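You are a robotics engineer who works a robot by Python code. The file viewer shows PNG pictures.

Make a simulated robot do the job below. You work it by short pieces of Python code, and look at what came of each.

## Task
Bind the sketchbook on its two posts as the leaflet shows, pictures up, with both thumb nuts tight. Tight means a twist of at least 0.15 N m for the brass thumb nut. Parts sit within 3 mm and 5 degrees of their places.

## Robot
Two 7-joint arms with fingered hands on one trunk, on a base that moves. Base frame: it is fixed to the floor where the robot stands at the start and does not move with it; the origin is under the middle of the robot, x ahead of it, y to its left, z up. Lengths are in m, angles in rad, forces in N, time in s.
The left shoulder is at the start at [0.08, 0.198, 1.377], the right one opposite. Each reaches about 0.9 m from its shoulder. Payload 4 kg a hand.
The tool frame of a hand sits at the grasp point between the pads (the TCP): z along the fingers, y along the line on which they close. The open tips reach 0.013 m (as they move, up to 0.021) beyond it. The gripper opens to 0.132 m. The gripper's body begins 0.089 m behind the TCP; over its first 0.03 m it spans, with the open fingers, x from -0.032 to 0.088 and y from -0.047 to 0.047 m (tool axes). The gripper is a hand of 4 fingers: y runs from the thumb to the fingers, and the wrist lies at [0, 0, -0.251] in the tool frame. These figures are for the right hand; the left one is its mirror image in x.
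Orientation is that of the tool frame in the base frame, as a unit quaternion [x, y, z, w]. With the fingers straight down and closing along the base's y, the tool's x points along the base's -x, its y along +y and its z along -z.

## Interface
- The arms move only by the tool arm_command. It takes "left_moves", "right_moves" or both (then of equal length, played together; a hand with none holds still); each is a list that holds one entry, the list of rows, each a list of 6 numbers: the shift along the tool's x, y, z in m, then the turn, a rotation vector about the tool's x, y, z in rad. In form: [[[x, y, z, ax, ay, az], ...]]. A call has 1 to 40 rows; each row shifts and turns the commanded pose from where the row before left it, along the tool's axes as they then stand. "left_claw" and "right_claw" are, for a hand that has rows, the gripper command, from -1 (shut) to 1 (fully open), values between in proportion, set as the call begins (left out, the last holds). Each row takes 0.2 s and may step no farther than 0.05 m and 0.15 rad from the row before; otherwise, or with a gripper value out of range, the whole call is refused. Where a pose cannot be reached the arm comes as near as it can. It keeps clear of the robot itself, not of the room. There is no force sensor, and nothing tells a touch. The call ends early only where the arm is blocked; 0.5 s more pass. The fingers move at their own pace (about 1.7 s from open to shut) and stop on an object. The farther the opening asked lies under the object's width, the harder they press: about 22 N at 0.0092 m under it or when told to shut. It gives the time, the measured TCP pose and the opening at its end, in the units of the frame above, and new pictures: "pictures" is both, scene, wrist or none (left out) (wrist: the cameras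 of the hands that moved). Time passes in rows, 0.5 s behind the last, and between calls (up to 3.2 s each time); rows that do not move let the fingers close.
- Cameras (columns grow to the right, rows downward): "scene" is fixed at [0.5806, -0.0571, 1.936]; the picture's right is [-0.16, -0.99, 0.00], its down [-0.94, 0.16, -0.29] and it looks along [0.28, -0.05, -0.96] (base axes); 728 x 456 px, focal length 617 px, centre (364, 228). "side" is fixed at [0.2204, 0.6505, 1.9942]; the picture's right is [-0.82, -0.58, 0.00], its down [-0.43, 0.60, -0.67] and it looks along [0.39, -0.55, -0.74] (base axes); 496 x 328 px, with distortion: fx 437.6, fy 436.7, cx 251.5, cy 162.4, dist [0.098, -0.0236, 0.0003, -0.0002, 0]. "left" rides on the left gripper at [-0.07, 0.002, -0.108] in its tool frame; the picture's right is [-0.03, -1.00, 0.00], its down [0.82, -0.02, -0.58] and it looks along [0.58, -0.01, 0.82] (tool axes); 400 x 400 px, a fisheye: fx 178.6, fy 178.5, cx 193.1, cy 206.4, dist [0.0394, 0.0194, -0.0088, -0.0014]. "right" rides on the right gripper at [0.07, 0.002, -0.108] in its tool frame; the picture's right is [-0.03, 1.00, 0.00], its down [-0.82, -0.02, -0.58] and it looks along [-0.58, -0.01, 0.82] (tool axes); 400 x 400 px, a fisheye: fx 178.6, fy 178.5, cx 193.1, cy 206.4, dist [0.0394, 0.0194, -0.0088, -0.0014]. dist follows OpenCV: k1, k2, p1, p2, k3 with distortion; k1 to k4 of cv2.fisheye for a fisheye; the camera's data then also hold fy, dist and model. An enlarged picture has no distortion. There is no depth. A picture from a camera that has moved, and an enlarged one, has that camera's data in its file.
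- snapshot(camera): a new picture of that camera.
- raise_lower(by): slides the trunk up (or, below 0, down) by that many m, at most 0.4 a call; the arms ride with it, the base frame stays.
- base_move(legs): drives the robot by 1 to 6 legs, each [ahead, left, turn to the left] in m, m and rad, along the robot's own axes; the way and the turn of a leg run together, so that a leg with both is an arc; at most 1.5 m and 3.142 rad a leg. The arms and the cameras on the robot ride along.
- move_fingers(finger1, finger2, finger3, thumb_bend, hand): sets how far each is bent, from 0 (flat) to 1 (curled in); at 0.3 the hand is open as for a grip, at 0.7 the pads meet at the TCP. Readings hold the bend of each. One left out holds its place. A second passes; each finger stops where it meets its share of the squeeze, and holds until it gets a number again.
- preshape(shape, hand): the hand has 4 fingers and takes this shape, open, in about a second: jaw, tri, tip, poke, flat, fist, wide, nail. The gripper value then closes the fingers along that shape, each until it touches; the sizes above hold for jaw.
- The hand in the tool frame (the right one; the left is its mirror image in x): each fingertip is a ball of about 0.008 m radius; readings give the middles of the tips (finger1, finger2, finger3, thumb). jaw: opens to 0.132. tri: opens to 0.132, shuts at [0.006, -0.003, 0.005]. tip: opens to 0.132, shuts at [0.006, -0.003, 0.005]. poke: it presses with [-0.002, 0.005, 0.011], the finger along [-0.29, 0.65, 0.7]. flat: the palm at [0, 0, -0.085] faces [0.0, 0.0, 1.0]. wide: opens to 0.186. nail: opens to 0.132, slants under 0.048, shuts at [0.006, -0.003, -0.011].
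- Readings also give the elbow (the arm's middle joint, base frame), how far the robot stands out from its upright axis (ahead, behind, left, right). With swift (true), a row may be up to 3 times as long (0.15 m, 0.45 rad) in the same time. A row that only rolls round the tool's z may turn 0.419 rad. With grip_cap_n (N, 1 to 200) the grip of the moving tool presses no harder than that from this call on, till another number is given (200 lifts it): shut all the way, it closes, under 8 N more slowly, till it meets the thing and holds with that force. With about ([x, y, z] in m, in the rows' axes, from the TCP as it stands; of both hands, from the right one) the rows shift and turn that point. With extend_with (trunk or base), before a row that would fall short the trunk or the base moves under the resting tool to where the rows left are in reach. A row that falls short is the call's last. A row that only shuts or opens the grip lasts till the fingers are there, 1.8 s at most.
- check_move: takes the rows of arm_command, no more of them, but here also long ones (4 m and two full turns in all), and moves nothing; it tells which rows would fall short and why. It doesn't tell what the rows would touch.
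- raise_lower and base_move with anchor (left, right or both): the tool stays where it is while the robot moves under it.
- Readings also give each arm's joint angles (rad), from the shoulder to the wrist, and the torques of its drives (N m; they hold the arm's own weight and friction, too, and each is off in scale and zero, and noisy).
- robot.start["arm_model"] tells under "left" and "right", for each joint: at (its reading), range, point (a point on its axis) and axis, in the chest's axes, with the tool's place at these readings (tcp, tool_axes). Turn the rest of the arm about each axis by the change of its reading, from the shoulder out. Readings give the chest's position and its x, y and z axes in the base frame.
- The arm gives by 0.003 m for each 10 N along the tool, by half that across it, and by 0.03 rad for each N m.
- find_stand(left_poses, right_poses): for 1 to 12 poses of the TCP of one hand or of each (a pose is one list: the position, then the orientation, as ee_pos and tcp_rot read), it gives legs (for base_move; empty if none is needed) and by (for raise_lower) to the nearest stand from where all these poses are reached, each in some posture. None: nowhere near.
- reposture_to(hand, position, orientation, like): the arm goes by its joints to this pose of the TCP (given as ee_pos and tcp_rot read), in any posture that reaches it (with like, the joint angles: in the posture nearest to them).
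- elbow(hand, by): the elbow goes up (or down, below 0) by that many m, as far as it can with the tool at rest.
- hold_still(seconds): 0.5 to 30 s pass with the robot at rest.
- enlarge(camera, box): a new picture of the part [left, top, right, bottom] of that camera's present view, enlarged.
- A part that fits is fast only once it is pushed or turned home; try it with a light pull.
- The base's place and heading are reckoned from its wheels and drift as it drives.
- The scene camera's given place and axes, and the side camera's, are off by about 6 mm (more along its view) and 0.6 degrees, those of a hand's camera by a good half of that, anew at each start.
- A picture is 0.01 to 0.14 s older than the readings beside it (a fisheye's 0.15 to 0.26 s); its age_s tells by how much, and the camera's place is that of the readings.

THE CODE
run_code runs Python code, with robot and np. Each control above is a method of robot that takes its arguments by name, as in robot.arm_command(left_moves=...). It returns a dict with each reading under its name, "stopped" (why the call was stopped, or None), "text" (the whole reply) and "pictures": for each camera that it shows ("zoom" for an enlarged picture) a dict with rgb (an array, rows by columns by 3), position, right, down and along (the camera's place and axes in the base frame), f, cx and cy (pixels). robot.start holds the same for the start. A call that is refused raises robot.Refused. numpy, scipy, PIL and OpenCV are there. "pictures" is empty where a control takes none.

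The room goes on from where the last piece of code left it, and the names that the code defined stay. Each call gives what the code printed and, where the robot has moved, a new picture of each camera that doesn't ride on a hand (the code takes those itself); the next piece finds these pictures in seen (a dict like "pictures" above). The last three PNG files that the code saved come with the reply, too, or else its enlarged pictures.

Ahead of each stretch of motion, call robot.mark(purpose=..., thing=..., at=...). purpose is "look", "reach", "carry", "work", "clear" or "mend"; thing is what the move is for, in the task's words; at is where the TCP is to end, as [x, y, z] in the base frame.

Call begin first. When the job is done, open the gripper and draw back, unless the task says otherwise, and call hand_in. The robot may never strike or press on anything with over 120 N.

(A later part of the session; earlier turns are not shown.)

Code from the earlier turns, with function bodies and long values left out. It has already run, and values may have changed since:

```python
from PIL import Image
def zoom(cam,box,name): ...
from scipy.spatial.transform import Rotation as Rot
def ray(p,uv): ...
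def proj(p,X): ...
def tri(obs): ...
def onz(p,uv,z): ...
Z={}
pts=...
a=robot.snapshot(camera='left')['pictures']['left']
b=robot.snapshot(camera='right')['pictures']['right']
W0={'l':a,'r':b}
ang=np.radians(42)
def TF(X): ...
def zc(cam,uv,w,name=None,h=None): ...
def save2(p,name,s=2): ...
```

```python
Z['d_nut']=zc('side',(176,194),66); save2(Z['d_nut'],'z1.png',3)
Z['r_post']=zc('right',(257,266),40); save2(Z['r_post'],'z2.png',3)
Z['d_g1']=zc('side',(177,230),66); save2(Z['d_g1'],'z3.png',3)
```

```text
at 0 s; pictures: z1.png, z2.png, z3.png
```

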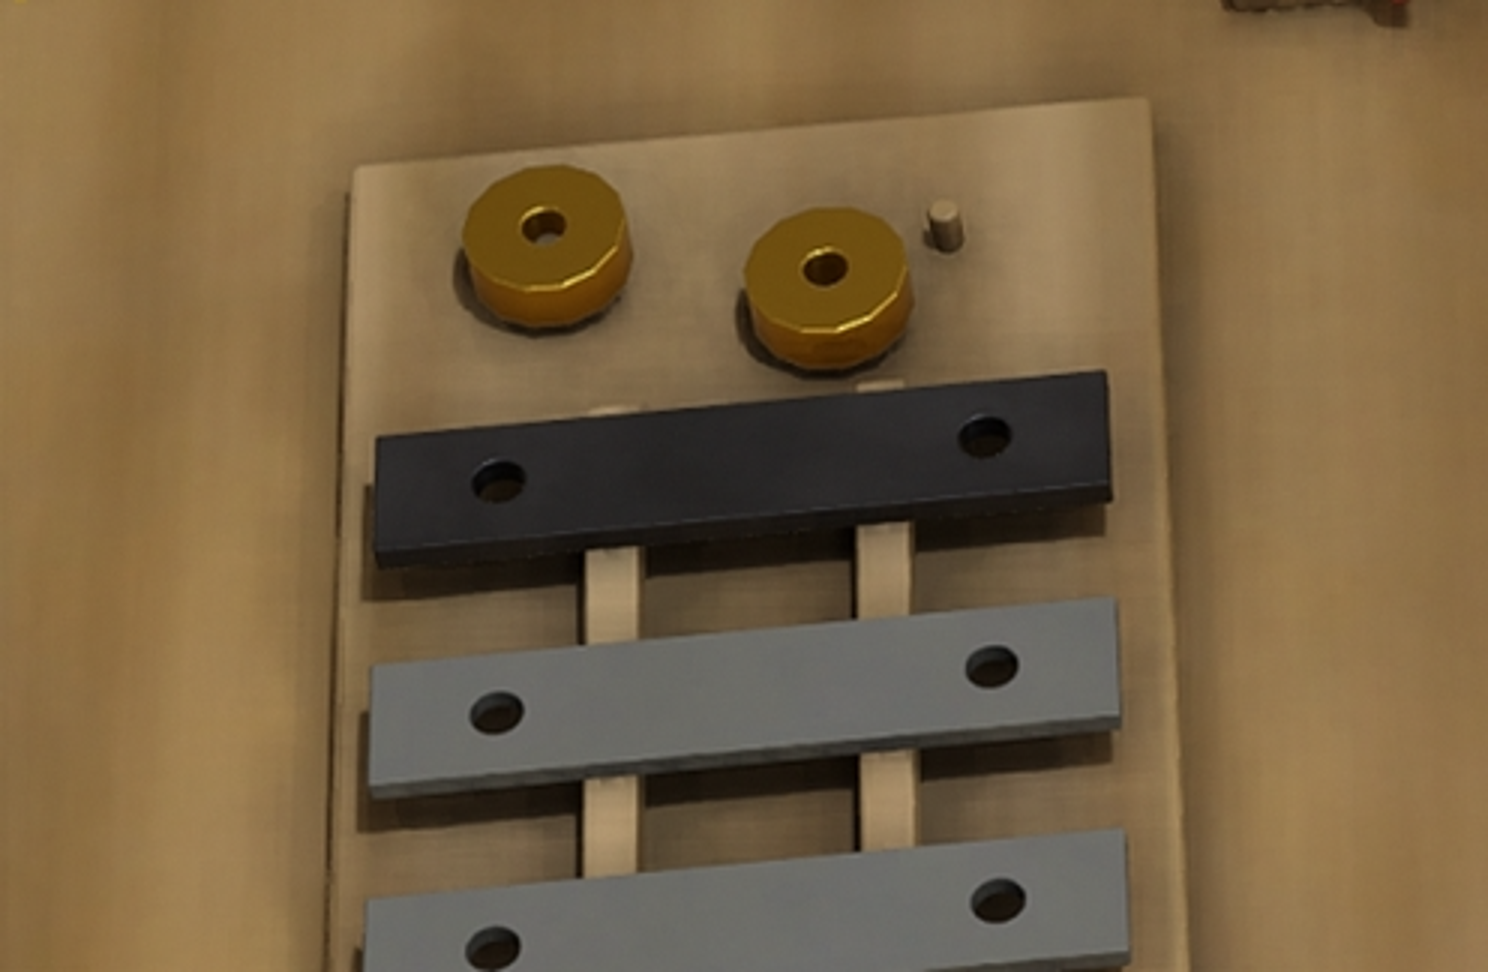

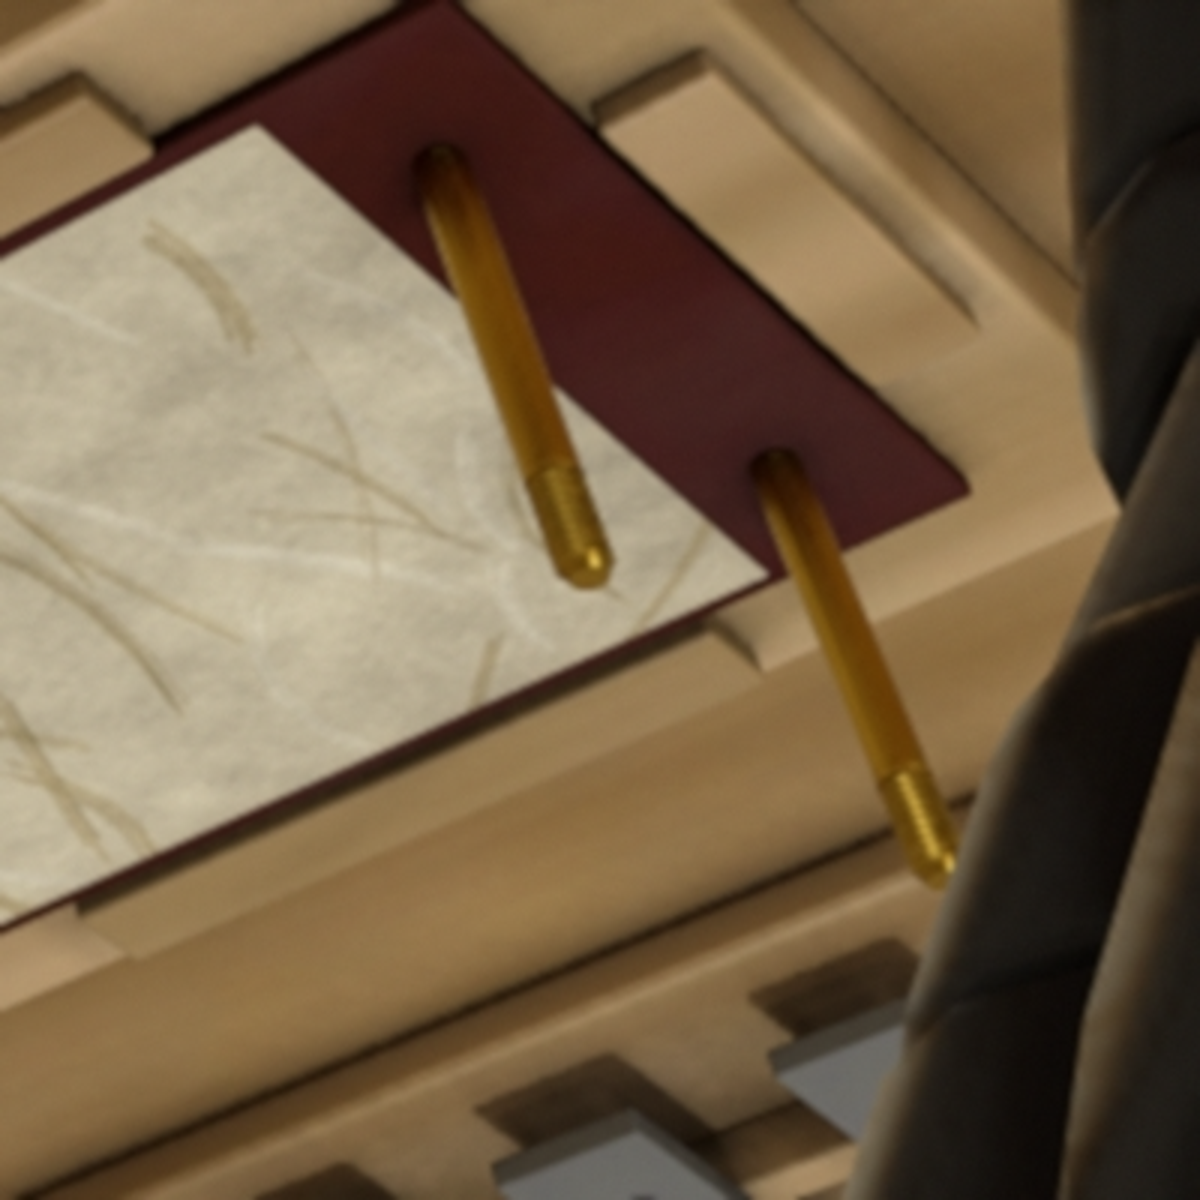

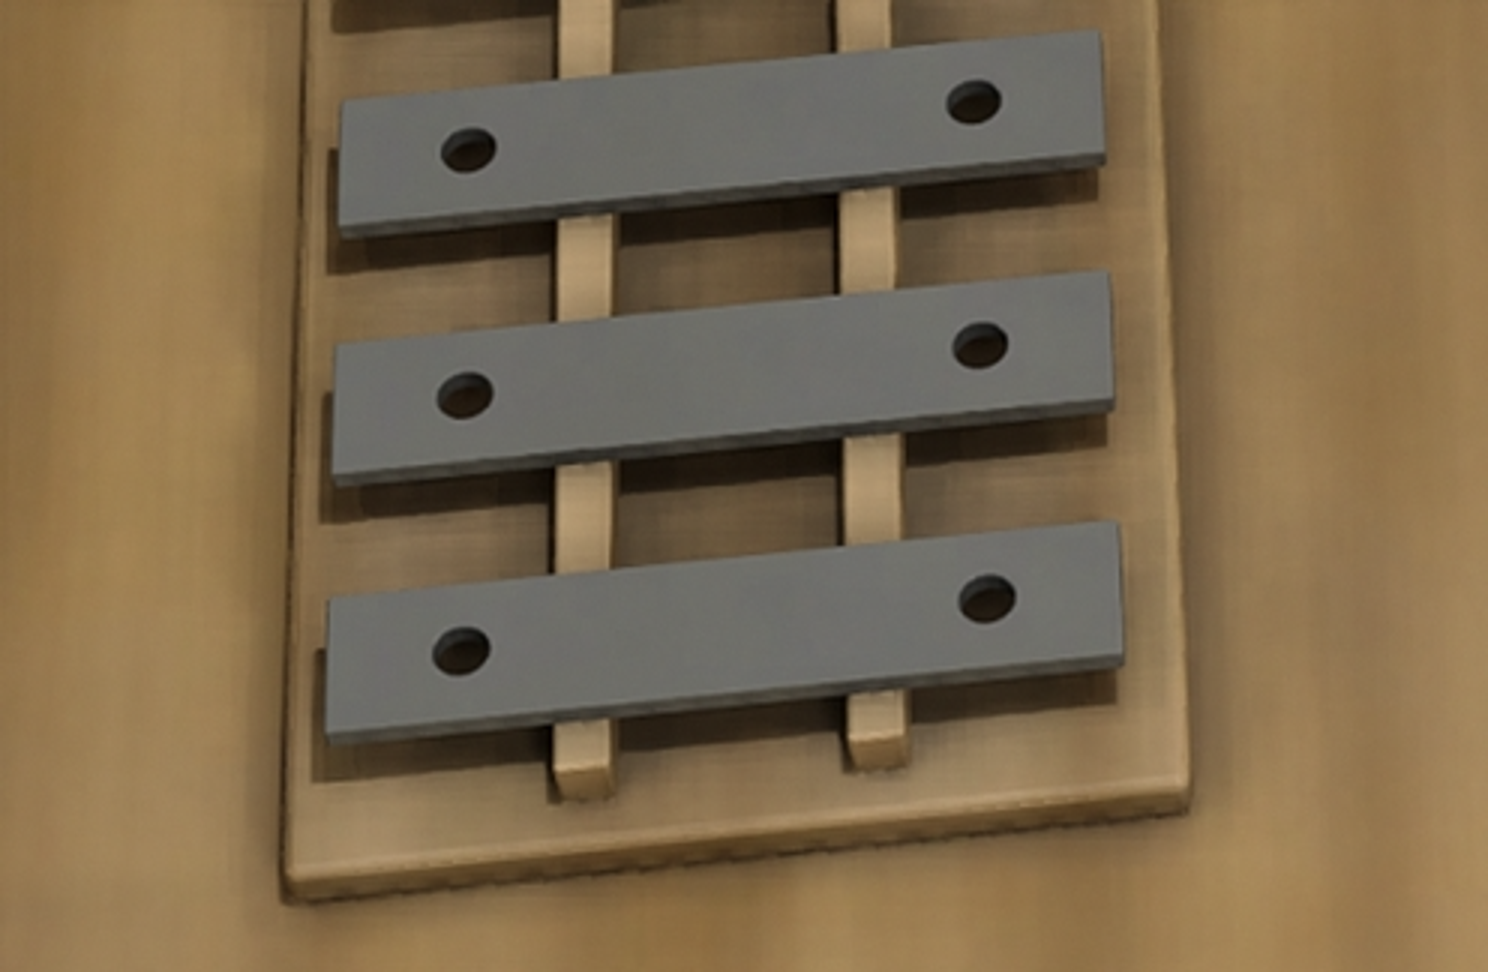

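```python
from scipy.optimize import least_squares
def adj(p,c):
    # correct camera pose: c = (dx,dy,dz, rx,ry,rz) in the camera's own axes
    R=np.array([p['right'],p['down'],p['along']]).T
    U_,_,Vt=np.linalg.svd(R);R=U_@Vt
    R2=R@Rot.from_rotvec(c[3:]).as_matrix()
    q={k:v for k,v in p.items() if k!='rgb'}
    q['position']=p['position']+R@c[:3];q['right'],q['down'],q['along']=R2.T
    return q
OBS=[]
def ob(name,cam,p,uv,s=1,sig=0.7):
    OBS.append((name,cam,p,np.array(uv,float)/s,sig))
P=Z['s_post']
for n,uv in dict(pF=(518,271),pN=(960,638),cHF=(375,294),cHN=(1047,857),eHF=(511,158),eHN=(1153,687),jHF=(168,321)).items(): ob(n,'scene',P,uv,2,0.7 if n[0]!='j' else 2)
P=Z['d_post']
for n,uv in dict(pF=(527,512),pN=(1018,465),cHF=(401,802),eHF=(407,659),eHN=(1128,588),jHF=(277,938),bF=(535,708),bN=(1017,660)).items(): ob(n,'side',P,uv,3,0.7 if n[0] not in 'jb' else 2)
P=Z['r_post']
for n,uv in dict(pN=(591,577),cHF=(971,490),cHN=(447,-2),eHF=(772,576),eHN=(257,124),bN=(440,160),bF=(775,463)).items(): ob(n,'right',P,uv,3,1.5)
P=Z['s_nut']
for n,uv in dict(nF=(716,164),nN=(884,412),kF=(447,400),kN=(838,706),g4F=(249,629),g3F=(46,858),peg=(1043,425),kc1=(401,267),kc2=(300,381),kc3=(989,728),kc4=(889,845)).items(): ob(n,'scene',P,uv,2)
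P=Z['d_nut']
for n,uv in dict(nF=(543,225),nN=(825,267),kF=(498,481),kN=(985,436),g4F=(497,712),g4N=(991,666),g3F=(493,947),g3N=(998,900),peg=(944,211),kc1=(377,437),kc2=(375,551),kc3=(1106,370),kc4=(1111,486)).items(): ob(n,'side',P,uv,3)
P=Z['d_g1']
for n,uv in dict(g3F=(468,149),g3N=(973,102),g2F=(465,395),g2N=(980,345),g1F=(461,650),g1N=(986,598)).items(): ob(n,'side',P,uv,3)
P=Z['st']
for n,uv in dict(g4N=(398,232),g3N=(359,277.5),g2F=(244.5,261.5),g2N=(319.5,323.5),g1F=(204,307),g1N=(279.5,369.5)).items(): ob(n,'scene',P,uv,1,0.7)
for n,(a_,b_) in dict(cEF=((380,72),(273,80)),cEN=((522,185),(394,69))).items():
    ob(n,'scene',Z['sj'],a_,1,1);ob(n,'side',Z['dj'],b_,1,1)
ob('cEN','right',Z['r_jig'],(70,207),1,1.5);ob('cEF','right',Z['r_jig'],(160,270),1,1.5)
ob('nN','right',Z['r_jig'],(222,336),1,1.5);ob('nF','right',Z['r_jig'],(234,357),1,1.5)
ob('kN','right',Z['r_jig'],(244,320),1,1.5)
# confetti dots on the table
Z['s_dots']=zc('scene',(310,395),150);save2(Z['s_dots'],'z1.png',1)
Z['d_dots']=zc('side',(250,255),90);save2(Z['d_dots'],'z2.png',2)
Z['l_dots']=zc('left',(270,45),70);save2(Z['l_dots'],'z3.png',2)
```

```text
at 0 s; pictures: z1.png, z2.png, z3.png
```

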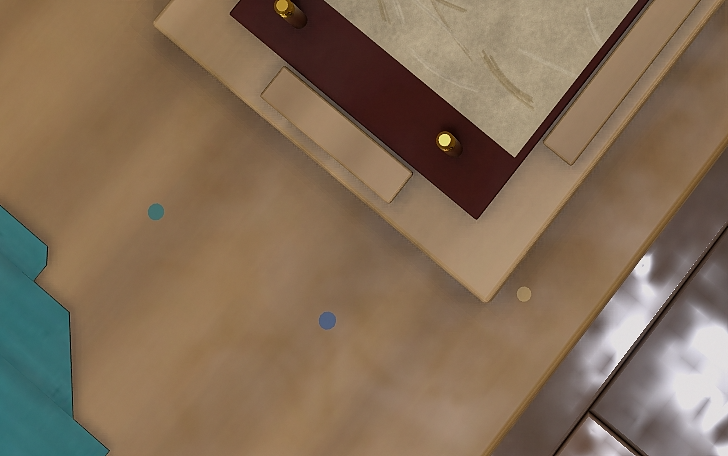

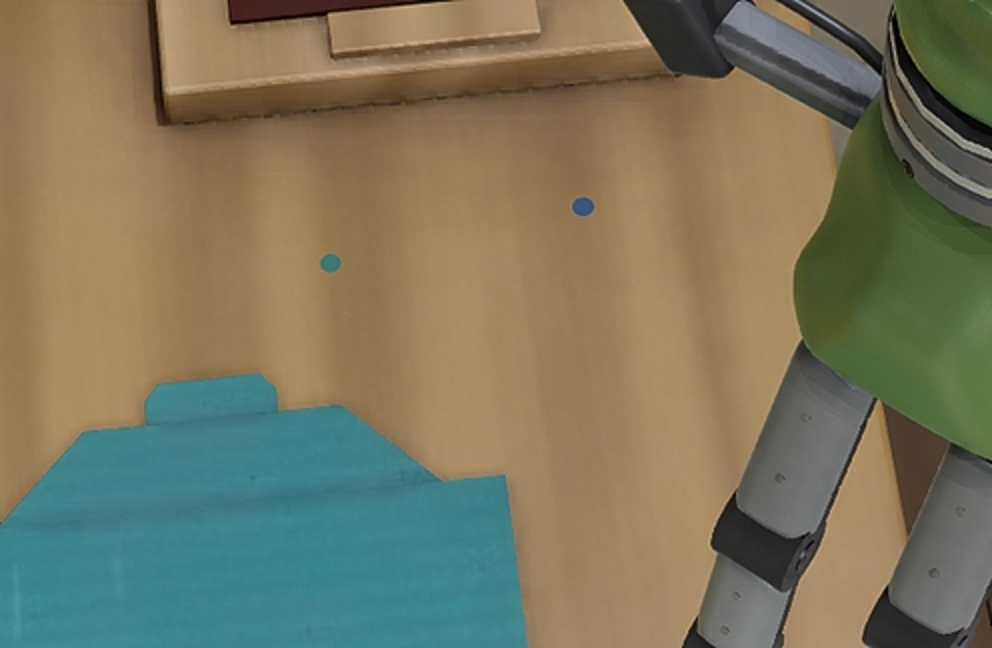

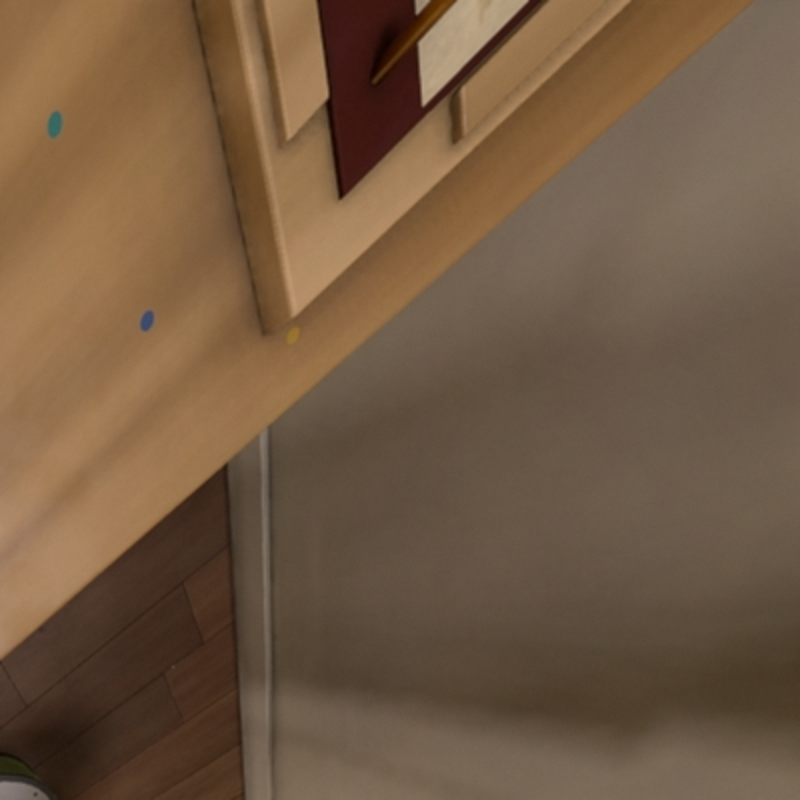

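```python
for n,uv in dict(dT=(156,211.5),dB=(327.5,320.5),dY=(524,294.5)).items(): ob(n,'scene',Z['s_dots'],uv,1)
for n,uv in dict(dT=(330.5,263),dB=(583,206.5)).items(): ob(n,'side',Z['d_dots'],uv,2)
for n,uv in dict(dT=(55,124),dB=(147,320.5),dY=(293,335.5),cHN=(340,199),eHN=(422,107)).items(): ob(n,'left',Z['l_dots'],uv,2,1)
ob('dB','right',Z['r_jig'],(342,59.5),1,1);ob('dY','right',Z['r_jig'],(235.5,58.5),1,1)
ob('dK','scene',Z['sj'],(547.5,134.5),1);ob('dK','side',Z['dj'],(380.5,52.5),1)
CAMS=['scene','side','left','right']
LEVEL=[['pF','pN'],['cHF','cHN','cEF','cEN','eHF','eHN','bF','bN'],['g1F','g1N','g2F','g2N','g3F','g3N','g4F','g4N'],['kF','kN','kc1','kc2','kc3','kc4'],['nF','nN'],['dT','dB','dY','dK']]
def BA(OBS,prior=None):
    names=sorted({o[0] for o in OBS}); idx={n:i for i,n in enumerate(names)}
    X0=np.array([tri([(o[2],o[3]) for o in OBS if o[0]==n])[0] for n in names])
    sg={'scene':[.005,.005,.009,.008,.008,.008],'side':[.005,.005,.009,.008,.008,.008],'left':[.003]*3+[.006]*3,'right':[.003]*3+[.006]*3}
    def res(x):
        C={c:x[6*i:6*i+6] for i,c in enumerate(CAMS)};X=x[24:].reshape(-1,3);r=[]
        cache={}
        for n,c,p,uv,s in OBS:
            if id(p) not in cache: cache[id(p)]=adj(p,C[c])
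            r+=list((proj(cache[id(p)],X[idx[n]])-uv)/s)
        for c in CAMS: r+=list(C[c]/sg[c])
        for g in LEVEL:
            zz=np.array([X[idx[n],2] for n in g]);r+=list((zz-zz.mean())/0.0002)
        for a_,b_ in [('pF','bF'),('pN','bN')]: r+=list((X[idx[a_],:2]-X[idx[b_],:2])/0.0002)
        return np.array(r)
    s=least_squares(res,np.r_[np.zeros(24),X0.ravel()],x_scale=0.001)
    return {c:s.x[6*i:6*i+6] for i,c in enumerate(CAMS)},{n:s.x[24:].reshape(-1,3)[idx[n]] for n in names},s
C,PT,s=BA(OBS)
print(s.cost,len(s.fun));print(C)
d=PT['pF']-PT['pN'];print('post angle',np.degrees(np.arctan2(d[1],d[0])),np.linalg.norm(d))
for n in PT: print(n,TF(PT[n]))
for k,(a_,b_) in list(pts.items())[14:]:
    X,e=tri([(adj(Z[a_[0]],C['scene']),a_[1]),(adj(Z[b_[0]],C['side']),b_[1])]);print(k,TF(X),e)
S0=robot.start['pictures']
for k,a_,b_ in [('leaflet TL',(39,162),(58,195)),('leaflet BL',(173,256),(138,237)),('leaflet BR',(299,85),(131,143)),('wrapper leaflet BR',(127,273),(120,261)),('book corner',(165,329),(164,261))]:
    X,e=tri([(adj(S0['scene'],C['scene']),a_),(adj(S0['side'],C['side']),b_)]);print(k,TF(X),e)
```

```text
15.880069830877407 220
{'scene': array([-0.0017, -0.0008,  0.0067,  0.0067, -0.0069,  0.0042]), 'side': array([-0.0003, -0.0005, -0.0035, -0.0092,  0.0035, -0.003 ]), 'left': array([-0.0005,  0.0016,  0.0009, -0.0026, -0.0037,  0.0013]), 'right': array([-0.0011,  0.001 ,  0.0007, -0.0061, -0.0024, -0.0034])}
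post angle 41.85380823796375 0.07195333324076775
bF [0.5622 0.4393 0.8426]
bN [0.4902 0.4391 0.8426]
cEF [0.5826 0.5855 0.8426]
cEN [0.4686 0.5847 0.8426]
cHF [0.5833 0.4256 0.8425]
cHN [0.4687 0.4251 0.8425]
dB [0.4896 0.3656 0.8219]
dK [0.477  0.6231 0.8219]
dT [0.5619 0.356  0.8219]
dY [0.4406 0.4158 0.822 ]
eHF [0.5807 0.4503 0.8427]
eHN [0.4714 0.4503 0.8427]
g1F [0.7721 0.4107 0.8419]
g1N [0.7003 0.4108 0.8419]
g2F [0.772  0.4526 0.8419]
g2N [0.7001 0.4526 0.8419]
g3F [0.7721 0.4948 0.8419]
g3N [0.7001 0.4946 0.8419]
g4F [0.7719 0.5367 0.8419]
g4N [0.7001 0.5368 0.8419]
jHF [0.6031 0.4061 0.8389]
kF [0.7722 0.5789 0.8425]
kN [0.7002 0.579  0.8425]
kc1 [0.7902 0.5897 0.8424]
kc2 [0.7902 0.5682 0.8424]
kc3 [0.6817 0.5896 0.8425]
kc4 [0.6818 0.5681 0.8424]
nF [0.7661 0.6293 0.8404]
nN [0.7235 0.6159 0.8404]
pF [0.5622 0.4393 0.8935]
pN [0.4903 0.4391 0.8936]
peg [0.706  0.629  0.8358]
red top end [0.6317 0.8227 0.9356] [0.0002, 0.0002]
red top hinge [0.6277 0.6649 0.9632] [0.002, 0.002]
green top end [0.5914 0.8217 0.9379] [0.0002, 0.0002]
green top hinge [0.5894 0.6652 0.9629] [0.0016, 0.0016]
yel top end [0.551  0.8211 0.9387] [0.0003, 0.0003]
blue top end [0.471  0.8204 0.9386] [0.0002, 0.0002]
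cover top end [0.5139 0.8252 0.9432] [0.0, 0.0]
table corner [0.4165 0.8654 0.8194] [0.0004, 0.0004]
leaflet TL [1.0039 0.4127 1.088 ] [0.0002, 0.0002]
leaflet BL [0.8546 0.431  0.8296] [0.0013, 0.0013]
leaflet BR [0.9023 0.8471 0.8261] [0.0014, 0.0014]
wrapper leaflet BR [0.901  0.3555 0.8271] [0.0, 0.0]
book corner [0.7694 0.3269 0.8471] [0.0012, 0.0012]
at 0 s; pictures: none, as the robot has not moved
```

```python
AM=robot.start['arm_model']
Uh=np.array([np.cos(ang),np.sin(ang),0]);Vh=np.array([np.sin(ang),-np.cos(ang),0]);Zh=np.array([0,0,1.])
def B(u,v,z): return u*Uh+v*Vh+z*Zh
def RM(z,y):
    z=np.array(z,float);z/=np.linalg.norm(z);y=np.array(y,float);y=y-z*(y@z);y/=np.linalg.norm(y)
    return np.array([np.cross(y,z),y,z]).T
def rod(a,t):
    K=np.array([[0,-a[2],a[1]],[a[2],0,-a[0]],[-a[1],a[0],0]]);return np.eye(3)+np.sin(t)*K+(1-np.cos(t))*K@K
MA={h:dict(at=np.array(AM[h]['at']),rg=np.array(AM[h]['range']),pt=np.array(AM[h]['point']),ax=np.array([np.array(x)/np.linalg.norm(x) for x in AM[h]['axis']]),tcp=np.array(AM[h]['tcp']),R=Rot.from_matrix(np.array(AM[h]['tool_axes']).T).as_matrix()) for h in AM}
def fk(h,q):
    m=MA[h];R=np.eye(3);t=np.zeros(3);ps=[];axs=[]
    for i in range(7):
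        ps.append(R@m['pt'][i]+t);axs.append(R@m['ax'][i])
        Ri=rod(m['ax'][i],q[i]-m['at'][i]);t=t+R@(m['pt'][i]-Ri@m['pt'][i]);R=R@Ri
    return R@m['tcp']+t,R@m['R'],np.array(ps),np.array(axs)
def ik(h,p,R,q0,it=60):
    m=MA[h];q=np.array(q0,float);lo,hi=m['rg'].T
    for i in range(it):
        pp,RR,ps,axs=fk(h,q)
        e=np.r_[p-pp,0.3*Rot.from_matrix(R@RR.T).as_rotvec()]
        if np.linalg.norm(e)<2e-4: break
        J=np.vstack([np.cross(axs,pp-ps).T,0.3*axs.T])
        act=np.ones(7)
        for k in range(3):
            Jw=J*act;dq=Jw.T@np.linalg.solve(Jw@Jw.T+1e-4*np.eye(6),e)
            bad=((q>=hi-1e-6)&(dq>0))|((q<=lo+1e-6)&(dq<0))
            if not bad.any():break
            act[bad]=0
        dq*=min(1,0.4/max(1e-9,abs(dq).max()));q=np.clip(q+dq,lo,hi)
    return q,np.linalg.norm(e)
def tochest(st,p,R):
    c=B(st[0],st[1],st[3]);Rc=rod(Zh,np.radians(st[2]));return Rc.T@(p-c),Rc.T@R
def follow(h,st,poses,q0,n=8,show=True):
    q=np.array(q0);p0,R0=fk(h,q)[:2];out=[]
    for name,p,R in poses:
        p1,R1=tochest(st,p,R);rv=Rot.from_matrix(R0.T@R1).as_rotvec();worst=0
        for k in range(1,n+1):
            q,e=ik(h,p0+(p1-p0)*k/n,R0@Rot.from_rotvec(rv*k/n).as_matrix(),q);worst=max(worst,e)
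        p0,R0=p1,R1
        ps=fk(h,q)[2];c=B(st[0],st[1],st[3]);Rc=rod(Zh,np.radians(st[2]))
        if show: print(f'{name:10s} err {e:.3f}/{worst:.3f} q',q.round(2),'elb',TF(c+Rc@ps[3]).round(2),'wr',TF(c+Rc@ps[5]).round(2),'reach %.3f'%np.linalg.norm(ps[5]-ps[1]))
        out.append(q.copy())
    return out
def dirv(deg): # angle from U toward V
    return np.cos(np.radians(deg))*Uh+np.sin(np.radians(deg))*Vh
st=(0.13,0.40,10,1.376)
dd=dirv(118);HL=B(0.52,0.44,1.06)
Lp=[('rackY',B(0.548,0.745,0.94),RM(-Zh,-Uh)),('lift',B(0.548,0.745,1.0),RM(-Zh,-Uh)),('hand',HL,RM(dd,Zh)),('strip1',B(0.756,0.41,0.845),RM(-Zh,-Vh)),('post',B(0.546,0.44,0.9),RM(-Zh,-Vh)),
('rackR',B(0.63,0.745,0.94),RM(-Zh,-Uh)),('hand',HL,RM(dd,Zh)),('black',B(0.756,0.58,0.845),RM(-Zh,-Vh)),('nutF',B(0.766,0.63,0.84),RM(-Zh,-Vh)),('rackB',B(0.47,0.745,1.0),RM(-Zh,-Uh))]
follow('left',st,Lp,MA['left']['at'])
for sg in (1,-1):
    Rp=[('hand',HL+dd*0.10+np.cross(dd,Zh)*-0.03,RM(-dd,sg*Zh)),('place',B(0.475,0.55,0.91),RM(Uh,sg*Zh)),('low',B(0.475,0.55,0.875),RM(Uh,sg*Zh)),('back',B(0.43,0.55,0.88),RM(Uh,sg*Zh))]
    follow('right',st,Rp,MA['right']['at'])
```

```text
rackY      err 0.000/0.000 q [-0.53  0.65 -0.02  1.26  2.21  2.43  0.16] elb [0.41 0.48 1.13] wr [0.55 0.74 1.19] reach 0.563
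lift       err 0.000/0.000 q [-0.53  0.64  0.13  1.27  1.92  2.78 -0.13] elb [0.41 0.49 1.15] wr [0.55 0.74 1.25] reach 0.546
hand       err 0.110/0.110 q [ 0.72 -0.53  1.66  0.03  2.86  2.86 -0.35] elb [0.38 0.26 1.19] wr [0.65 0.22 1.04] reach 0.485
strip1     err 0.064/0.081 q [ 0.27  1.38 -0.45  0.03  2.78  1.29 -1.64] elb [0.61 0.37 1.27] wr [0.83 0.43 1.07] reach 0.631
post       err 0.205/0.205 q [-0.04  1.34 -0.45  0.03  2.66  1.62 -1.46] elb [0.56 0.45 1.26] wr [0.75 0.58 1.04] reach 0.631
rackR      err 0.021/0.187 q [-0.4   1.58 -0.45  0.03  2.73  1.43  0.55] elb [0.49 0.55 1.34] wr [0.65 0.77 1.19] reach 0.631
hand       err 0.144/0.144 q [ 0.64  1.11 -0.45  0.03  2.86  2.86 -0.72] elb [0.58 0.25 1.19] wr [0.75 0.24 0.93] reach 0.631
black      err 0.012/0.092 q [-0.03  1.42 -0.45  0.03  2.81  1.21 -1.31] elb [0.57 0.46 1.29] wr [0.77 0.59 1.09] reach 0.631
nutF       err 0.004/0.009 q [-0.1   1.16 -0.24  0.28  2.74  1.42 -1.32] elb [0.55 0.46 1.24] wr [0.76 0.63 1.09] reach 0.647
rackB      err 0.089/0.089 q [-0.67  1.66 -0.45  0.03  2.62  1.72  0.7 ] elb [0.41 0.59 1.36] wr [0.51 0.85 1.23] reach 0.631
hand       err 0.227/0.227 q [-0.26  0.45 -0.42  2.57  2.86  2.86  1.31] elb [0.2  0.64 1.06] wr [0.38 0.7  1.3 ] reach 0.312
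place      err 0.149/0.296 q [-0.7  -0.3  -0.35  2.38  2.86  0.45  3.  ] elb [-0.03  0.63  1.06] wr [0.27 0.58 1.07] reach 0.356
low        err 0.163/0.163 q [-0.7  -0.29 -0.35  2.3   2.86  0.4   3.  ] elb [-0.03  0.63  1.06] wr [0.28 0.58 1.05] reach 0.375
back       err 0.170/0.170 q [-0.7  -0.39 -0.35  2.39  2.86  0.4   3.  ] elb [-0.06  0.63  1.07] wr [0.25 0.59 1.06] reach 0.353
hand       err 0.228/0.233 q [ 0.1  -0.15  1.66  0.03  2.86  2.86  3.  ] elb [0.21 0.7  1.24] wr [0.45 0.88 1.19] reach 0.485
place      err 0.046/0.309 q [ 1.87 -0.82 -0.45  1.89  2.7   2.86  2.3 ] elb [0.3  0.43 1.18] wr [0.19 0.53 0.91] reach 0.485
low        err 0.056/0.056 q [ 1.87 -0.72 -0.45  1.76  2.67  2.86  2.26] elb [0.28 0.44 1.15] wr [0.18 0.53 0.88] reach 0.512
back       err 0.019/0.051 q [ 1.87 -0.7  -0.45  1.79  2.67  2.86  2.3 ] elb [0.28 0.45 1.15] wr [0.16 0.55 0.88] reach 0.505
at 0 s; pictures: none, as the robot has not moved
```

```python
def wrap(x): return (x+np.pi)%(2*np.pi)-np.pi
def sub1(a,u,v):
    u=u-a*(a@u);v=v-a*(a@v);return np.arctan2(a@np.cross(u,v),u@v)
def allik(h,p,R,q3s=np.linspace(-0.4,1.6,11)):
    m=MA[h];at=m['at'];ax=m['ax'];pt=m['pt'];W0_=pt[5]
    Rd=R@m['R'].T;W=p+Rd@(W0_-m['tcp']);S=pt[1]
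    d1=sub1(ax[0],W0_-S,W-S);R1=rod(ax[0],d1);Wl=S+R1.T@(W-S);D=np.linalg.norm(Wl-S);out=[]
    for q3 in q3s:
        R3=rod(ax[2],q3-at[2]);E=pt[2]+R3@(pt[3]-pt[2]);F=R3@(W0_-pt[3]);a_=np.linalg.norm(E-S);b_=np.linalg.norm(F)
        c=(D*D-a_*a_-b_*b_)/(2*a_*b_)
        if abs(c)>1: continue
        cur=sub1(ax[3],E-S,F)
        for sg in (1,-1):
            d4=sg*np.arccos(c)-cur;q4=at[3]+d4
            if not m['rg'][3,0]<=q4<=m['rg'][3,1]: continue
            d2=sub1(ax[1],E+rod(ax[3],d4)@F-S,Wl-S)
            Rw=(R1@rod(ax[1],d2+q3-at[2]+d4)).T@Rd
            v=Rw@ax[6];w1,w2=ax[4],ax[5];u=ax[6];k=w1@w2
            al=(k*(w2@u)-w1@v)/(k*k-1);be=(k*(w1@v)-w2@u)/(k*k-1);cr=np.cross(w1,w2)
            g2=(1-al*al-be*be-2*al*be*k)/(cr@cr)
            if g2<0: continue
            for s2 in (1,-1):
                z=al*w1+be*w2+s2*np.sqrt(g2)*cr
                d6=sub1(w2,u,z);d5=sub1(w1,z,v);R7=(rod(w1,d5)@rod(w2,d6)).T@Rw
                t=np.cross(u,[1,0.3,0.1]);d7=sub1(u,t,R7@t)
                q=np.array([at[0]+d1,at[1]+d2,q3,q4,wrap(at[4]+d5),wrap(at[5]+d6),wrap(at[6]+d7)])
                mg=np.minimum(q-m['rg'][:,0],m['rg'][:,1]-q)
                out.append((q,mg.min()))
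    return out
def showik(h,st,poses):
    for name,p,R in poses:
        sol=allik(h,*tochest(st,p,R))
        txt=f'{name:8s}'
        for sg in (1,-1):
            ss=[x for x in sol if np.sign(x[0][5])==sg]
            if ss:
                q,mg=max(ss,key=lambda x:min(x[1],0.3)-0.01*abs(x[0][2]-0.7));txt+=f' | {mg:5.2f} '+str(q.round(2))
            else: txt+=' | none'
        print(txt)
showik('left',st,Lp)
for sg in (1,-1):
    Rp=[('hand',HL+dd*0.10+np.cross(dd,Zh)*-0.03,RM(-dd,sg*Zh)),('place',B(0.475,0.55,0.91),RM(Uh,sg*Zh)),('low',B(0.475,0.55,0.875),RM(Uh,sg*Zh)),('back',B(0.43,0.55,0.88),RM(Uh,sg*Zh))]
    showik('right',st,Rp)
```

```text
rackY    |  0.52 [-0.53  0.4   0.6   0.79  2.34  2.24  0.29] |  0.62 [-0.53  0.4   0.6   0.79  0.8  -2.24 -1.25]
lift     |  0.31 [-0.53  0.44  0.6   0.91  2.12  2.55  0.06] |  0.31 [-0.53  0.44  0.6   0.91  1.03 -2.55 -1.03]
hand     | none | none
strip1   |  0.38 [ 0.27  0.16  0.6   0.88  2.48  2.   -1.94] |  0.48 [ 0.27  0.16  0.6   0.88  0.66 -2.    2.52]
post     |  0.37 [-0.04 -0.52  0.8   1.65  2.16  2.49 -1.95] |  0.10 [-0.04 -0.87  1.4   1.19  0.74 -2.13  2.9 ]
rackR    |  0.35 [-0.4   0.62  0.6   0.38  2.5   1.96  0.32] |  0.35 [-0.4   0.62  0.6   0.38  0.64 -1.96 -1.54]
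hand     | none | none
black    |  0.31 [-0.03  0.7   0.    0.83  2.55  1.86 -1.57] |  0.30 [-0.03  0.57  0.4   0.47  0.53 -1.74  2.7 ]
nutF     | none | none
rackB    |  0.39 [-0.67  0.19  1.    0.73  2.18  2.47  0.26] |  0.39 [-0.67  0.19  1.    0.73  0.96 -2.47 -0.95]
hand     |  0.67 [-0.07 -0.34  0.6   1.41 -2.19  1.91  1.05] |  0.67 [-0.07 -0.34  0.6   1.41  2.19 -1.91 -0.85]
place    |  0.38 [-0.98 -0.77  0.6   1.25  0.58  0.73 -0.85] |  0.33 [-0.98 -0.77  0.6   1.25 -2.18 -0.73  2.67]
low      |  0.46 [-0.98 -0.69  0.6   1.07  0.46  0.84 -0.76] |  0.30 [-0.98 -0.42  0.    1.48 -2.2  -0.76  2.7 ]
back     |  0.34 [-1.16 -0.81  0.6   1.15  0.6   0.98 -0.92] |  0.31 [-1.16 -0.72  0.4   1.3  -2.   -0.95  2.69]
hand     |  0.67 [-0.07 -0.34  0.6   1.41 -2.19  1.91 -2.09] |  0.67 [-0.07 -0.34  0.6   1.41  2.19 -1.91  2.29]
place    |  0.38 [-0.98 -0.77  0.6   1.25  0.58  0.73  2.29] |  0.38 [-0.98 -0.77  0.6   1.25 -2.18 -0.73 -0.47]
low      |  0.46 [-0.98 -0.69  0.6   1.07  0.46  0.84  2.38] |  0.46 [-0.98 -0.69  0.6   1.07 -2.25 -0.84 -0.32]
back     |  0.34 [-1.16 -0.81  0.6   1.15  0.6   0.98  2.22] |  0.34 [-1.16 -0.81  0.6   1.15 -2.02 -0.98 -0.4 ]
at 0 s; pictures: none, as the robot has not moved
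```

```python
def world(st,x): return TF(B(st[0],st[1],st[3])+rod(Zh,np.radians(st[2]))@x)
def best(h,st,p,R,sg):
    ss=[x for x in allik(h,*tochest(st,p,R),q3s=np.linspace(-0.2,1.4,9)) if np.sign(x[0][5])==sg]
    if not ss: return None,-1
    return max(ss,key=lambda x:min(x[1],0.35)-0.01*abs(x[0][2]-0.7))
def rep(h,st,poses,sg):
    for n,p,R in poses:
        q,mg=best(h,st,p,R,sg)
        if q is None: print('  ',h,n,'none');continue
        ps=fk(h,q)[2]
        print('  ',h,f'{n:7s} {mg:5.2f}',q.round(2),'elb',world(st,ps[3]).round(2),'j3',world(st,ps[2]).round(2),'wr(robot)',ps[5].round(2),'reach %.3f'%np.linalg.norm(ps[5]-ps[1]))
for st in [(0.12,0.36,10,1.33),(0.10,0.36,0,1.33),(0.12,0.40,20,1.33)]:
    print(st)
    dd=dirv(95);HL=B(0.47,0.40,1.05)
    Lp=[('rackR',B(0.63,0.745,0.94),RM(-Zh,-Uh)),('liftR',B(0.63,0.745,1.0),RM(-Zh,-Uh)),('liftB',B(0.47,0.745,1.0),RM(-Zh,-Uh)),('hand',HL,RM(dd,Zh)),('strip1',B(0.756,0.41,0.845),RM(-Zh,-Vh)),('post',B(0.546,0.44,0.92),RM(-Zh,-Vh)),('black',B(0.716,0.58,0.84),RM(-Zh,-Vh)),('nutF',B(0.766,0.63,0.84),RM(-Zh,-Vh)),('postN',B(0.49,0.44,0.92),RM(-Zh,-Vh))]
    rep('left',st,Lp,-1)
    Rp=[('hand',HL+dd*0.10,RM(-dd,-Zh)),('mid',B(0.46,0.52,0.98),RM(dirv(-45),-Zh)),('place',B(0.475,0.52,0.91),RM(Uh,-Zh)),('low',B(0.475,0.52,0.875),RM(Uh,-Zh)),('back',B(0.44,0.52,0.88),RM(Uh,-Zh))]
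    rep('right',st,Rp,1)
```

```text
(0.12, 0.36, 10, 1.33)
   left rackR    0.47 [-0.43  0.96  0.2   0.5   0.68 -2.04 -1.47] elb [0.46 0.49 1.2 ] j3 [0.37 0.35 1.23] wr(robot) [ 0.64 -0.06 -0.14] reach 0.629
   left liftR    0.40 [-0.43  0.93  0.4   0.43  0.78 -2.21 -1.37] elb [0.46 0.49 1.23] j3 [0.37 0.35 1.23] wr(robot) [ 0.64 -0.06 -0.08] reach 0.618
   left liftB    0.43 [-0.68  0.42  1.    0.47  0.93 -2.43 -0.97] elb [0.37 0.46 1.19] j3 [0.31 0.3  1.18] wr(robot) [ 0.5  -0.14 -0.08] reach 0.547
   left hand     0.01 [ 0.96 -1.06  1.2   1.43  2.85 -2.85 -0.29] elb [0.21 0.27 1.09] j3 [0.16 0.29 1.25] wr(robot) [ 0.2   0.38 -0.28] reach 0.355
   left strip1   0.38 [ 0.2   0.18  0.8   0.69  0.69 -2.06  2.63] elb [0.47 0.3  1.1 ] j3 [0.32 0.24 1.17] wr(robot) [ 0.57  0.29 -0.23] reach 0.549
   left post     0.11 [-0.12 -0.58  1.2   1.38  1.14 -2.69 -2.89] elb [0.32 0.26 1.07] j3 [0.22 0.18 1.19] wr(robot) [ 0.4   0.16 -0.16] reach 0.364
   left black    0.15 [-0.13  0.48  0.6   0.46  0.6  -1.87  2.85] elb [0.48 0.39 1.14] j3 [0.35 0.28 1.18] wr(robot) [ 0.62  0.13 -0.24] reach 0.598
   left nutF none
   left postN    0.15 [-0.24 -0.73  1.2   1.55  1.16 -2.72 -2.75] elb [0.29 0.23 1.07] j3 [0.21 0.15 1.21] wr(robot) [ 0.36  0.13 -0.16] reach 0.327
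   right hand     0.34 [-0.09  0.18 -0.    1.65 -2.47  2.52 -2.29] elb [0.17 0.61 1.01] j3 [0.11 0.58 1.17] wr(robot) [ 0.48 -0.16 -0.28] reach 0.489
   right mid      0.53 [ 0.01 -0.62  0.6   1.56 -2.05  1.62 -2.09] elb [0.03 0.53 1.03] j3 [-0.    0.52  1.19] wr(robot) [ 0.32 -0.2  -0.35] reach 0.423
   right place    0.43 [-0.89 -0.73  0.4   1.6   0.74  0.52  2.19] elb [-0.04  0.61  1.03] j3 [-0.02  0.61  1.2 ] wr(robot) [ 0.17 -0.08 -0.42] reach 0.446
   right low      0.38 [-0.89 -0.77  0.6   1.3   0.52  0.64  2.37] elb [-0.02  0.61  1.04] j3 [-0.03  0.61  1.21] wr(robot) [ 0.17 -0.08 -0.45] reach 0.479
   right back     0.38 [-0.99 -0.77  0.4   1.51  0.66  0.7   2.22] elb [-0.05  0.63  1.04] j3 [-0.02  0.62  1.21] wr(robot) [ 0.14 -0.1  -0.45] reach 0.465
(0.1, 0.36, 0, 1.33)
   left rackR    0.59 [-0.22  0.74  0.4   0.62  0.78 -2.2  -1.41] elb [0.45 0.49 1.17] j3 [0.36 0.36 1.21] wr(robot) [ 0.65  0.07 -0.14] reach 0.603
   left liftR    0.48 [-0.22  0.73  0.6   0.52  0.88 -2.35 -1.31] elb [0.45 0.5  1.2 ] j3 [0.36 0.36 1.21] wr(robot) [ 0.65  0.07 -0.08] reach 0.593
   left liftB    0.39 [-0.48  0.25  1.2   0.47  0.96 -2.47 -0.97] elb [0.36 0.46 1.18] j3 [0.31 0.3  1.17] wr(robot) [ 0.53 -0.04 -0.08] reach 0.518
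   left hand none
   left strip1   0.36 [ 0.43  0.21  0.6   0.95  0.77 -2.19  2.64] elb [0.46 0.32 1.08] j3 [0.32 0.28 1.17] wr(robot) [ 0.52  0.4  -0.23] reach 0.541
   left post     0.05 [ 0.13 -0.64  1.2   1.46  1.16 -2.71 -2.96] elb [0.31 0.28 1.07] j3 [0.21 0.21 1.2 ] wr(robot) [ 0.38  0.24 -0.16] reach 0.348
   left black    0.20 [ 0.1   0.35  0.8   0.39  0.6  -1.87  2.8 ] elb [0.47 0.4  1.14] j3 [0.34 0.3  1.17] wr(robot) [ 0.61  0.25 -0.24] reach 0.580
   left nutF     0.25 [ 0.08  1.11 -0.2   0.48  0.5  -1.67  2.73] elb [0.53 0.45 1.18] j3 [0.41 0.36 1.26] wr(robot) [ 0.68  0.24 -0.24] reach 0.645
   left postN    0.16 [ 0.01 -0.82  1.2   1.63  1.15 -2.7  -2.84] elb [0.27 0.25 1.07] j3 [0.2  0.19 1.22] wr(robot) [ 0.34  0.2  -0.16] reach 0.309
   right hand     0.37 [-0.3   0.08  0.6   0.99 -2.5   2.47 -2.43] elb [0.16 0.62 1.06] j3 [0.04 0.57 1.16] wr(robot) [ 0.51 -0.06 -0.28] reach 0.534
   right mid      0.70 [-0.24 -0.46  0.6   1.42 -2.01  1.52 -2.02] elb [0.01 0.55 1.02] j3 [-0.04  0.52  1.18] wr(robot) [ 0.36 -0.13 -0.35] reach 0.455
   right place    0.48 [-0.93 -0.68  0.6   1.37  0.53  0.4   2.44] elb [-0.05  0.58  1.03] j3 [-0.08  0.58  1.2 ] wr(robot) [ 0.2  -0.04 -0.42] reach 0.466
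   right low      0.43 [-0.93 -0.63  0.6   1.2   0.35  0.51  2.57] elb [-0.04  0.57  1.03] j3 [-0.07  0.58  1.19] wr(robot) [ 0.2  -0.04 -0.45] reach 0.498
   right back     0.42 [-0.97 -0.73  0.6   1.29  0.41  0.54  2.5 ] elb [-0.07  0.58  1.03] j3 [-0.08  0.59  1.21] wr(robot) [ 0.17 -0.06 -0.45] reach 0.480
(0.12, 0.4, 20, 1.33)
   left rackR    0.39 [-0.56  1.    0.2   0.43  0.66 -1.99 -1.54] elb [0.45 0.5  1.21] j3 [0.35 0.36 1.24] wr(robot) [ 0.6  -0.13 -0.14] reach 0.632
   left liftR    0.56 [-0.56  1.01  0.2   0.6   0.82 -2.27 -1.38] elb [0.45 0.5  1.21] j3 [0.35 0.36 1.24] wr(robot) [ 0.6  -0.13 -0.08] reach 0.622
   left liftB    0.41 [-0.8   0.41  1.    0.5   0.95 -2.45 -1.01] elb [0.36 0.47 1.19] j3 [0.29 0.31 1.18] wr(robot) [ 0.45 -0.19 -0.08] reach 0.544
   left hand    -0.01 [ 0.79 -1.07  1.4   1.18  2.85 -2.87 -0.32] elb [0.21 0.27 1.1 ] j3 [0.13 0.3  1.25] wr(robot) [ 0.25  0.37 -0.28] reach 0.372
   left strip1   0.41 [ 0.06  0.32  0.6   0.76  0.7  -2.07  2.6 ] elb [0.46 0.31 1.1 ] j3 [0.32 0.26 1.17] wr(robot) [ 0.59  0.23 -0.23] reach 0.566
   left post     0.02 [-0.22 -0.53  1.2   1.33  1.13 -2.67 -2.98] elb [0.31 0.27 1.08] j3 [0.2  0.2  1.19] wr(robot) [ 0.41  0.12 -0.16] reach 0.375
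   left black    0.24 [-0.26  0.57  0.6   0.3   0.55 -1.78  2.76] elb [0.48 0.4  1.16] j3 [0.34 0.3  1.19] wr(robot) [ 0.62  0.06 -0.24] reach 0.608
   left nutF none
   left postN    0.15 [-0.33 -0.7   1.2   1.51  1.16 -2.72 -2.83] elb [0.27 0.25 1.07] j3 [0.19 0.18 1.2 ] wr(robot) [ 0.36  0.1  -0.16] reach 0.336
   right hand     0.45 [ 0.02 -0.27  0.6   1.46 -2.42  2.4  -2.26] elb [0.16 0.63 1.02] j3 [0.08 0.59 1.17] wr(robot) [ 0.43 -0.2  -0.28] reach 0.447
   right mid      0.36 [ 0.1  -0.8   0.6   1.68 -1.98  1.51 -2.09] elb [0.02 0.56 1.04] j3 [0.01 0.56 1.21] wr(robot) [ 0.26 -0.22 -0.35] reach 0.396
   right place    0.40 [-1.11 -0.75  0.4   1.61  1.    0.91  1.78] elb [0.01 0.71 1.04] j3 [0.03 0.69 1.21] wr(robot) [ 0.14 -0.07 -0.42] reach 0.443
   right low      0.35 [-1.11 -0.8   0.6   1.32  0.85  0.97  1.95] elb [0.03 0.69 1.04] j3 [0.03 0.69 1.21] wr(robot) [ 0.14 -0.07 -0.45] reach 0.476
   right back     0.38 [-1.31 -0.78  0.4   1.51  0.95  1.17  1.78] elb [0.03 0.73 1.04] j3 [0.05 0.71 1.21] wr(robot) [ 0.11 -0.09 -0.45] reach 0.465
at 0 s; pictures: none, as the robot has not moved
```

```python
sc=adj(S0['scene'],C['scene']);sd=adj(S0['side'],C['side'])
# baseboard foot line from scene, side, left cameras
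print([TF(onz(sc,uv,0)).round(3) for uv in [(452,298),(580,446)]],[TF(onz(sd,uv,0)).round(3) for uv in [(370,248),(470,261)]])
print([TF(onz(adj(Z['l_dots'],C['left']),uv,0)).round(3) for uv in [(229/2,470/2),(244/2,790/2)]])
rb=adj(W0['r'],C['right']);print('legs',TF(onz(rb,((1345-800)/2,203/2),0)),TF(onz(rb,((1150-800)/2,362/2),0)))
print('table edge',[TF(onz(sc,uv,0.822)).round(3) for uv in [(502,223),(330,450)]])
def handposes(c,az,tilt):
    d=dirv(az)*np.cos(np.radians(tilt))-Zh*np.sin(np.radians(tilt)); n=np.cross(dirv(az),Zh)  # n: picture side, toward robot
    return (c-0.047*d,RM(d,n)),(c+0.047*d,RM(-d,n))
res=[]
for st in [(0.12,0.36,10,1.33),(0.12,0.38,15,1.33),(0.14,0.38,10,1.33),(0.10,0.36,0,1.33)]:
  for cu in (0.42,0.47,0.52):
    for cv in (0.46,0.50,0.54):
      for az in (90,100,110,120):
        for tilt in (0,20,35):
            cz=1.04+0.002*tilt
            (pl,Rl),(pr,Rr)=handposes(B(cu,cv,cz),az,tilt)
            wr=TF(pr-0.251*Rr[:,2])
            if wr[1]>0.76: continue
            ql,ml=best('left',st,pl,Rl,-1)
            if ql is None: continue
            qr,mr=best('right',st,pr,Rr,1)
            if qr is None: continue
            res.append((min(ml,mr),st,cu,cv,cz,az,tilt,ql.round(2),qr.round(2),wr.round(2)))
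res.sort(key=lambda x:-x[0])
for r in res[:25]: print('%.2f'%r[0],*r[1:])
```

```text
[array([0.415, 0.878, 0.   ]), array([-0.14 ,  0.755,  0.   ])] [array([-0.16,  0.77,  0.  ]), array([-0.628,  0.648,  0.   ])]
[array([0.226, 0.84 , 0.   ]), array([-0.447,  0.693,  0.   ])]
legs [ 0.4613 -0.0403  0.    ] [0.4548 0.8143 0.    ]
table edge [array([0.417, 0.862, 0.822]), array([0.416, 0.35 , 0.822])]
0.33 (0.12, 0.38, 15, 1.33) 0.52 0.46 1.04 90 0 [ 0.79 -0.81  1.    1.44  2.51 -2.41 -2.16] [-0.09  0.34 -0.    1.4  -2.51  2.53 -0.83] [0.52 0.76 1.04]
0.32 (0.12, 0.36, 10, 1.33) 0.52 0.46 1.08 90 20 [ 0.79 -0.77  1.    1.89  2.38 -2.53 -1.67] [-0.19  0.42 -0.    1.07 -2.24  2.54 -0.96] [0.52 0.74 0.98]
0.31 (0.12, 0.38, 15, 1.33) 0.52 0.46 1.08 90 20 [ 0.72 -0.73  1.    1.85  2.41 -2.55 -1.64] [-0.13  0.15  0.4   0.93 -2.2   2.48 -0.94] [0.52 0.74 0.98]
0.27 (0.12, 0.38, 15, 1.33) 0.47 0.5 1.11 90 35 [ 0.39 -0.86  1.2   2.08  2.14 -2.59 -1.3 ] [-0.08  0.19 -0.    1.27 -1.98  2.55 -0.89] [0.47 0.74 0.94]
0.26 (0.12, 0.36, 10, 1.33) 0.52 0.46 1.04 90 0 [ 0.87 -0.74  0.8   1.63  2.51 -2.4  -2.11] [-0.15  0.42 -0.    1.27 -2.58  2.6  -0.93] [0.52 0.76 1.04]
0.26 (0.12, 0.38, 15, 1.33) 0.52 0.5 1.11 90 35 [ 0.4  -0.83  1.4   1.77  2.07 -2.52 -1.45] [-0.12  0.36 -0.    1.03 -2.02  2.56 -0.99] [0.52 0.74 0.94]
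0.24 (0.12, 0.36, 10, 1.33) 0.52 0.46 1.04 100 0 [ 0.8  -0.88  1.4   0.98  2.62 -2.62 -2.13] [-0.11 -0.01  0.6   1.09 -2.4   2.33 -0.75] [0.47 0.75 1.04]
0.22 (0.12, 0.38, 15, 1.33) 0.47 0.46 1.04 90 0 [ 0.86 -0.86  0.8   1.71  2.64 -2.57 -2.02] [-0.05  0.19 -0.    1.6  -2.55  2.62 -0.84] [0.47 0.76 1.04]
0.22 (0.12, 0.38, 15, 1.33) 0.52 0.46 1.04 100 0 [ 0.72 -0.82  1.4   0.93  2.64 -2.64 -2.11] [-0.06 -0.1   0.6   1.21 -2.36  2.28 -0.68] [0.47 0.75 1.04]
0.21 (0.12, 0.36, 10, 1.33) 0.47 0.5 1.11 90 35 [ 0.44 -0.91  1.2   2.12  2.07 -2.53 -1.34] [-0.13  0.38 -0.2   1.25 -2.07  2.65 -0.97] [0.47 0.74 0.94]
0.20 (0.12, 0.38, 15, 1.33) 0.47 0.46 1.08 90 20 [ 0.78 -0.92  1.    2.    2.51 -2.66 -1.61] [-0.09  0.07  0.2   1.3  -2.17  2.49 -0.83] [0.47 0.74 0.98]
0.20 (0.12, 0.38, 15, 1.33) 0.42 0.5 1.11 90 35 [ 0.36 -0.88  1.    2.37  2.17 -2.62 -1.21] [-0.03  0.05 -0.    1.45 -2.    2.6  -0.86] [0.42 0.74 0.94]
0.20 (0.12, 0.36, 10, 1.33) 0.47 0.46 1.08 90 20 [ 0.85 -0.82  0.8   2.16  2.54 -2.67 -1.53] [-0.14  0.25 -0.    1.32 -2.23  2.57 -0.89] [0.47 0.74 0.98]
0.18 (0.1, 0.36, 0, 1.33) 0.52 0.46 1.04 90 0 [ 1.16 -0.92  1.2   1.29  2.68 -2.66 -2.03] [-0.35  0.63 -0.    0.92 -2.6   2.55 -1.04] [0.52 0.76 1.04]
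0.18 (0.14, 0.38, 10, 1.33) 0.52 0.46 1.04 90 0 [ 0.98 -0.9   1.    1.51  2.68 -2.63 -2.  ] [-0.17  0.33 -0.    1.4  -2.52  2.54 -0.84] [0.52 0.76 1.04]
0.17 (0.14, 0.38, 10, 1.33) 0.52 0.5 1.11 90 35 [ 0.55 -0.98  1.4   1.91  2.15 -2.59 -1.42] [-0.2   0.36 -0.    1.03 -2.03  2.58 -0.99] [0.52 0.74 0.94]
0.16 (0.12, 0.36, 10, 1.33) 0.42 0.5 1.11 90 35 [ 0.39 -0.94  1.    2.4   2.06 -2.53 -1.28] [-0.08  0.23 -0.2   1.46 -2.07  2.69 -0.92] [0.42 0.74 0.94]
0.16 (0.12, 0.36, 10, 1.33) 0.52 0.5 1.11 90 35 [ 0.46 -0.7   1.2   1.93  2.14 -2.59 -1.29] [-0.18  0.56 -0.2   0.97 -2.15  2.7  -1.13] [0.52 0.74 0.94]
0.16 (0.12, 0.36, 10, 1.33) 0.47 0.46 1.04 90 0 [ 0.94 -0.91  0.8   1.74  2.63 -2.56 -2.04] [-0.11  0.27 -0.    1.49 -2.63  2.71 -0.94] [0.47 0.76 1.04]
0.15 (0.12, 0.36, 10, 1.33) 0.47 0.5 1.11 100 35 [ 0.44 -0.91  1.4   1.85  2.3  -2.72 -1.33] [-0.1  -0.11  0.6   0.89 -1.95  2.47 -0.96] [0.43 0.74 0.94]
0.14 (0.12, 0.36, 10, 1.33) 0.52 0.46 1.08 100 20 [ 0.74 -0.87  1.4   1.45  2.53 -2.72 -1.68] [-0.15 -0.    0.6   0.88 -2.07  2.3  -0.85] [0.47 0.74 0.98]
0.14 (0.14, 0.38, 10, 1.33) 0.52 0.46 1.08 90 20 [ 0.9  -0.98  1.2   1.81  2.55 -2.72 -1.63] [-0.21  0.15  0.4   0.93 -2.21  2.49 -0.94] [0.52 0.74 0.98]
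0.14 (0.14, 0.38, 10, 1.33) 0.47 0.5 1.11 90 35 [ 0.55 -1.02  1.2   2.2   2.23 -2.66 -1.31] [-0.16  0.19 -0.    1.27 -1.99  2.56 -0.89] [0.47 0.74 0.94]
0.12 (0.1, 0.36, 0, 1.33) 0.52 0.46 1.08 90 20 [ 1.09 -1.04  1.4   1.59  2.52 -2.72 -1.7 ] [-0.38  0.78 -0.2   0.74 -2.37  2.62 -1.21] [0.52 0.74 0.98]
0.11 (0.12, 0.36, 10, 1.33) 0.42 0.5 1.11 100 35 [ 0.41 -0.94  1.2   2.15  2.34 -2.75 -1.22] [-0.03 -0.18  0.4   1.23 -1.93  2.49 -0.86] [0.38 0.74 0.94]
at 0 s; pictures: none, as the robot has not moved
```

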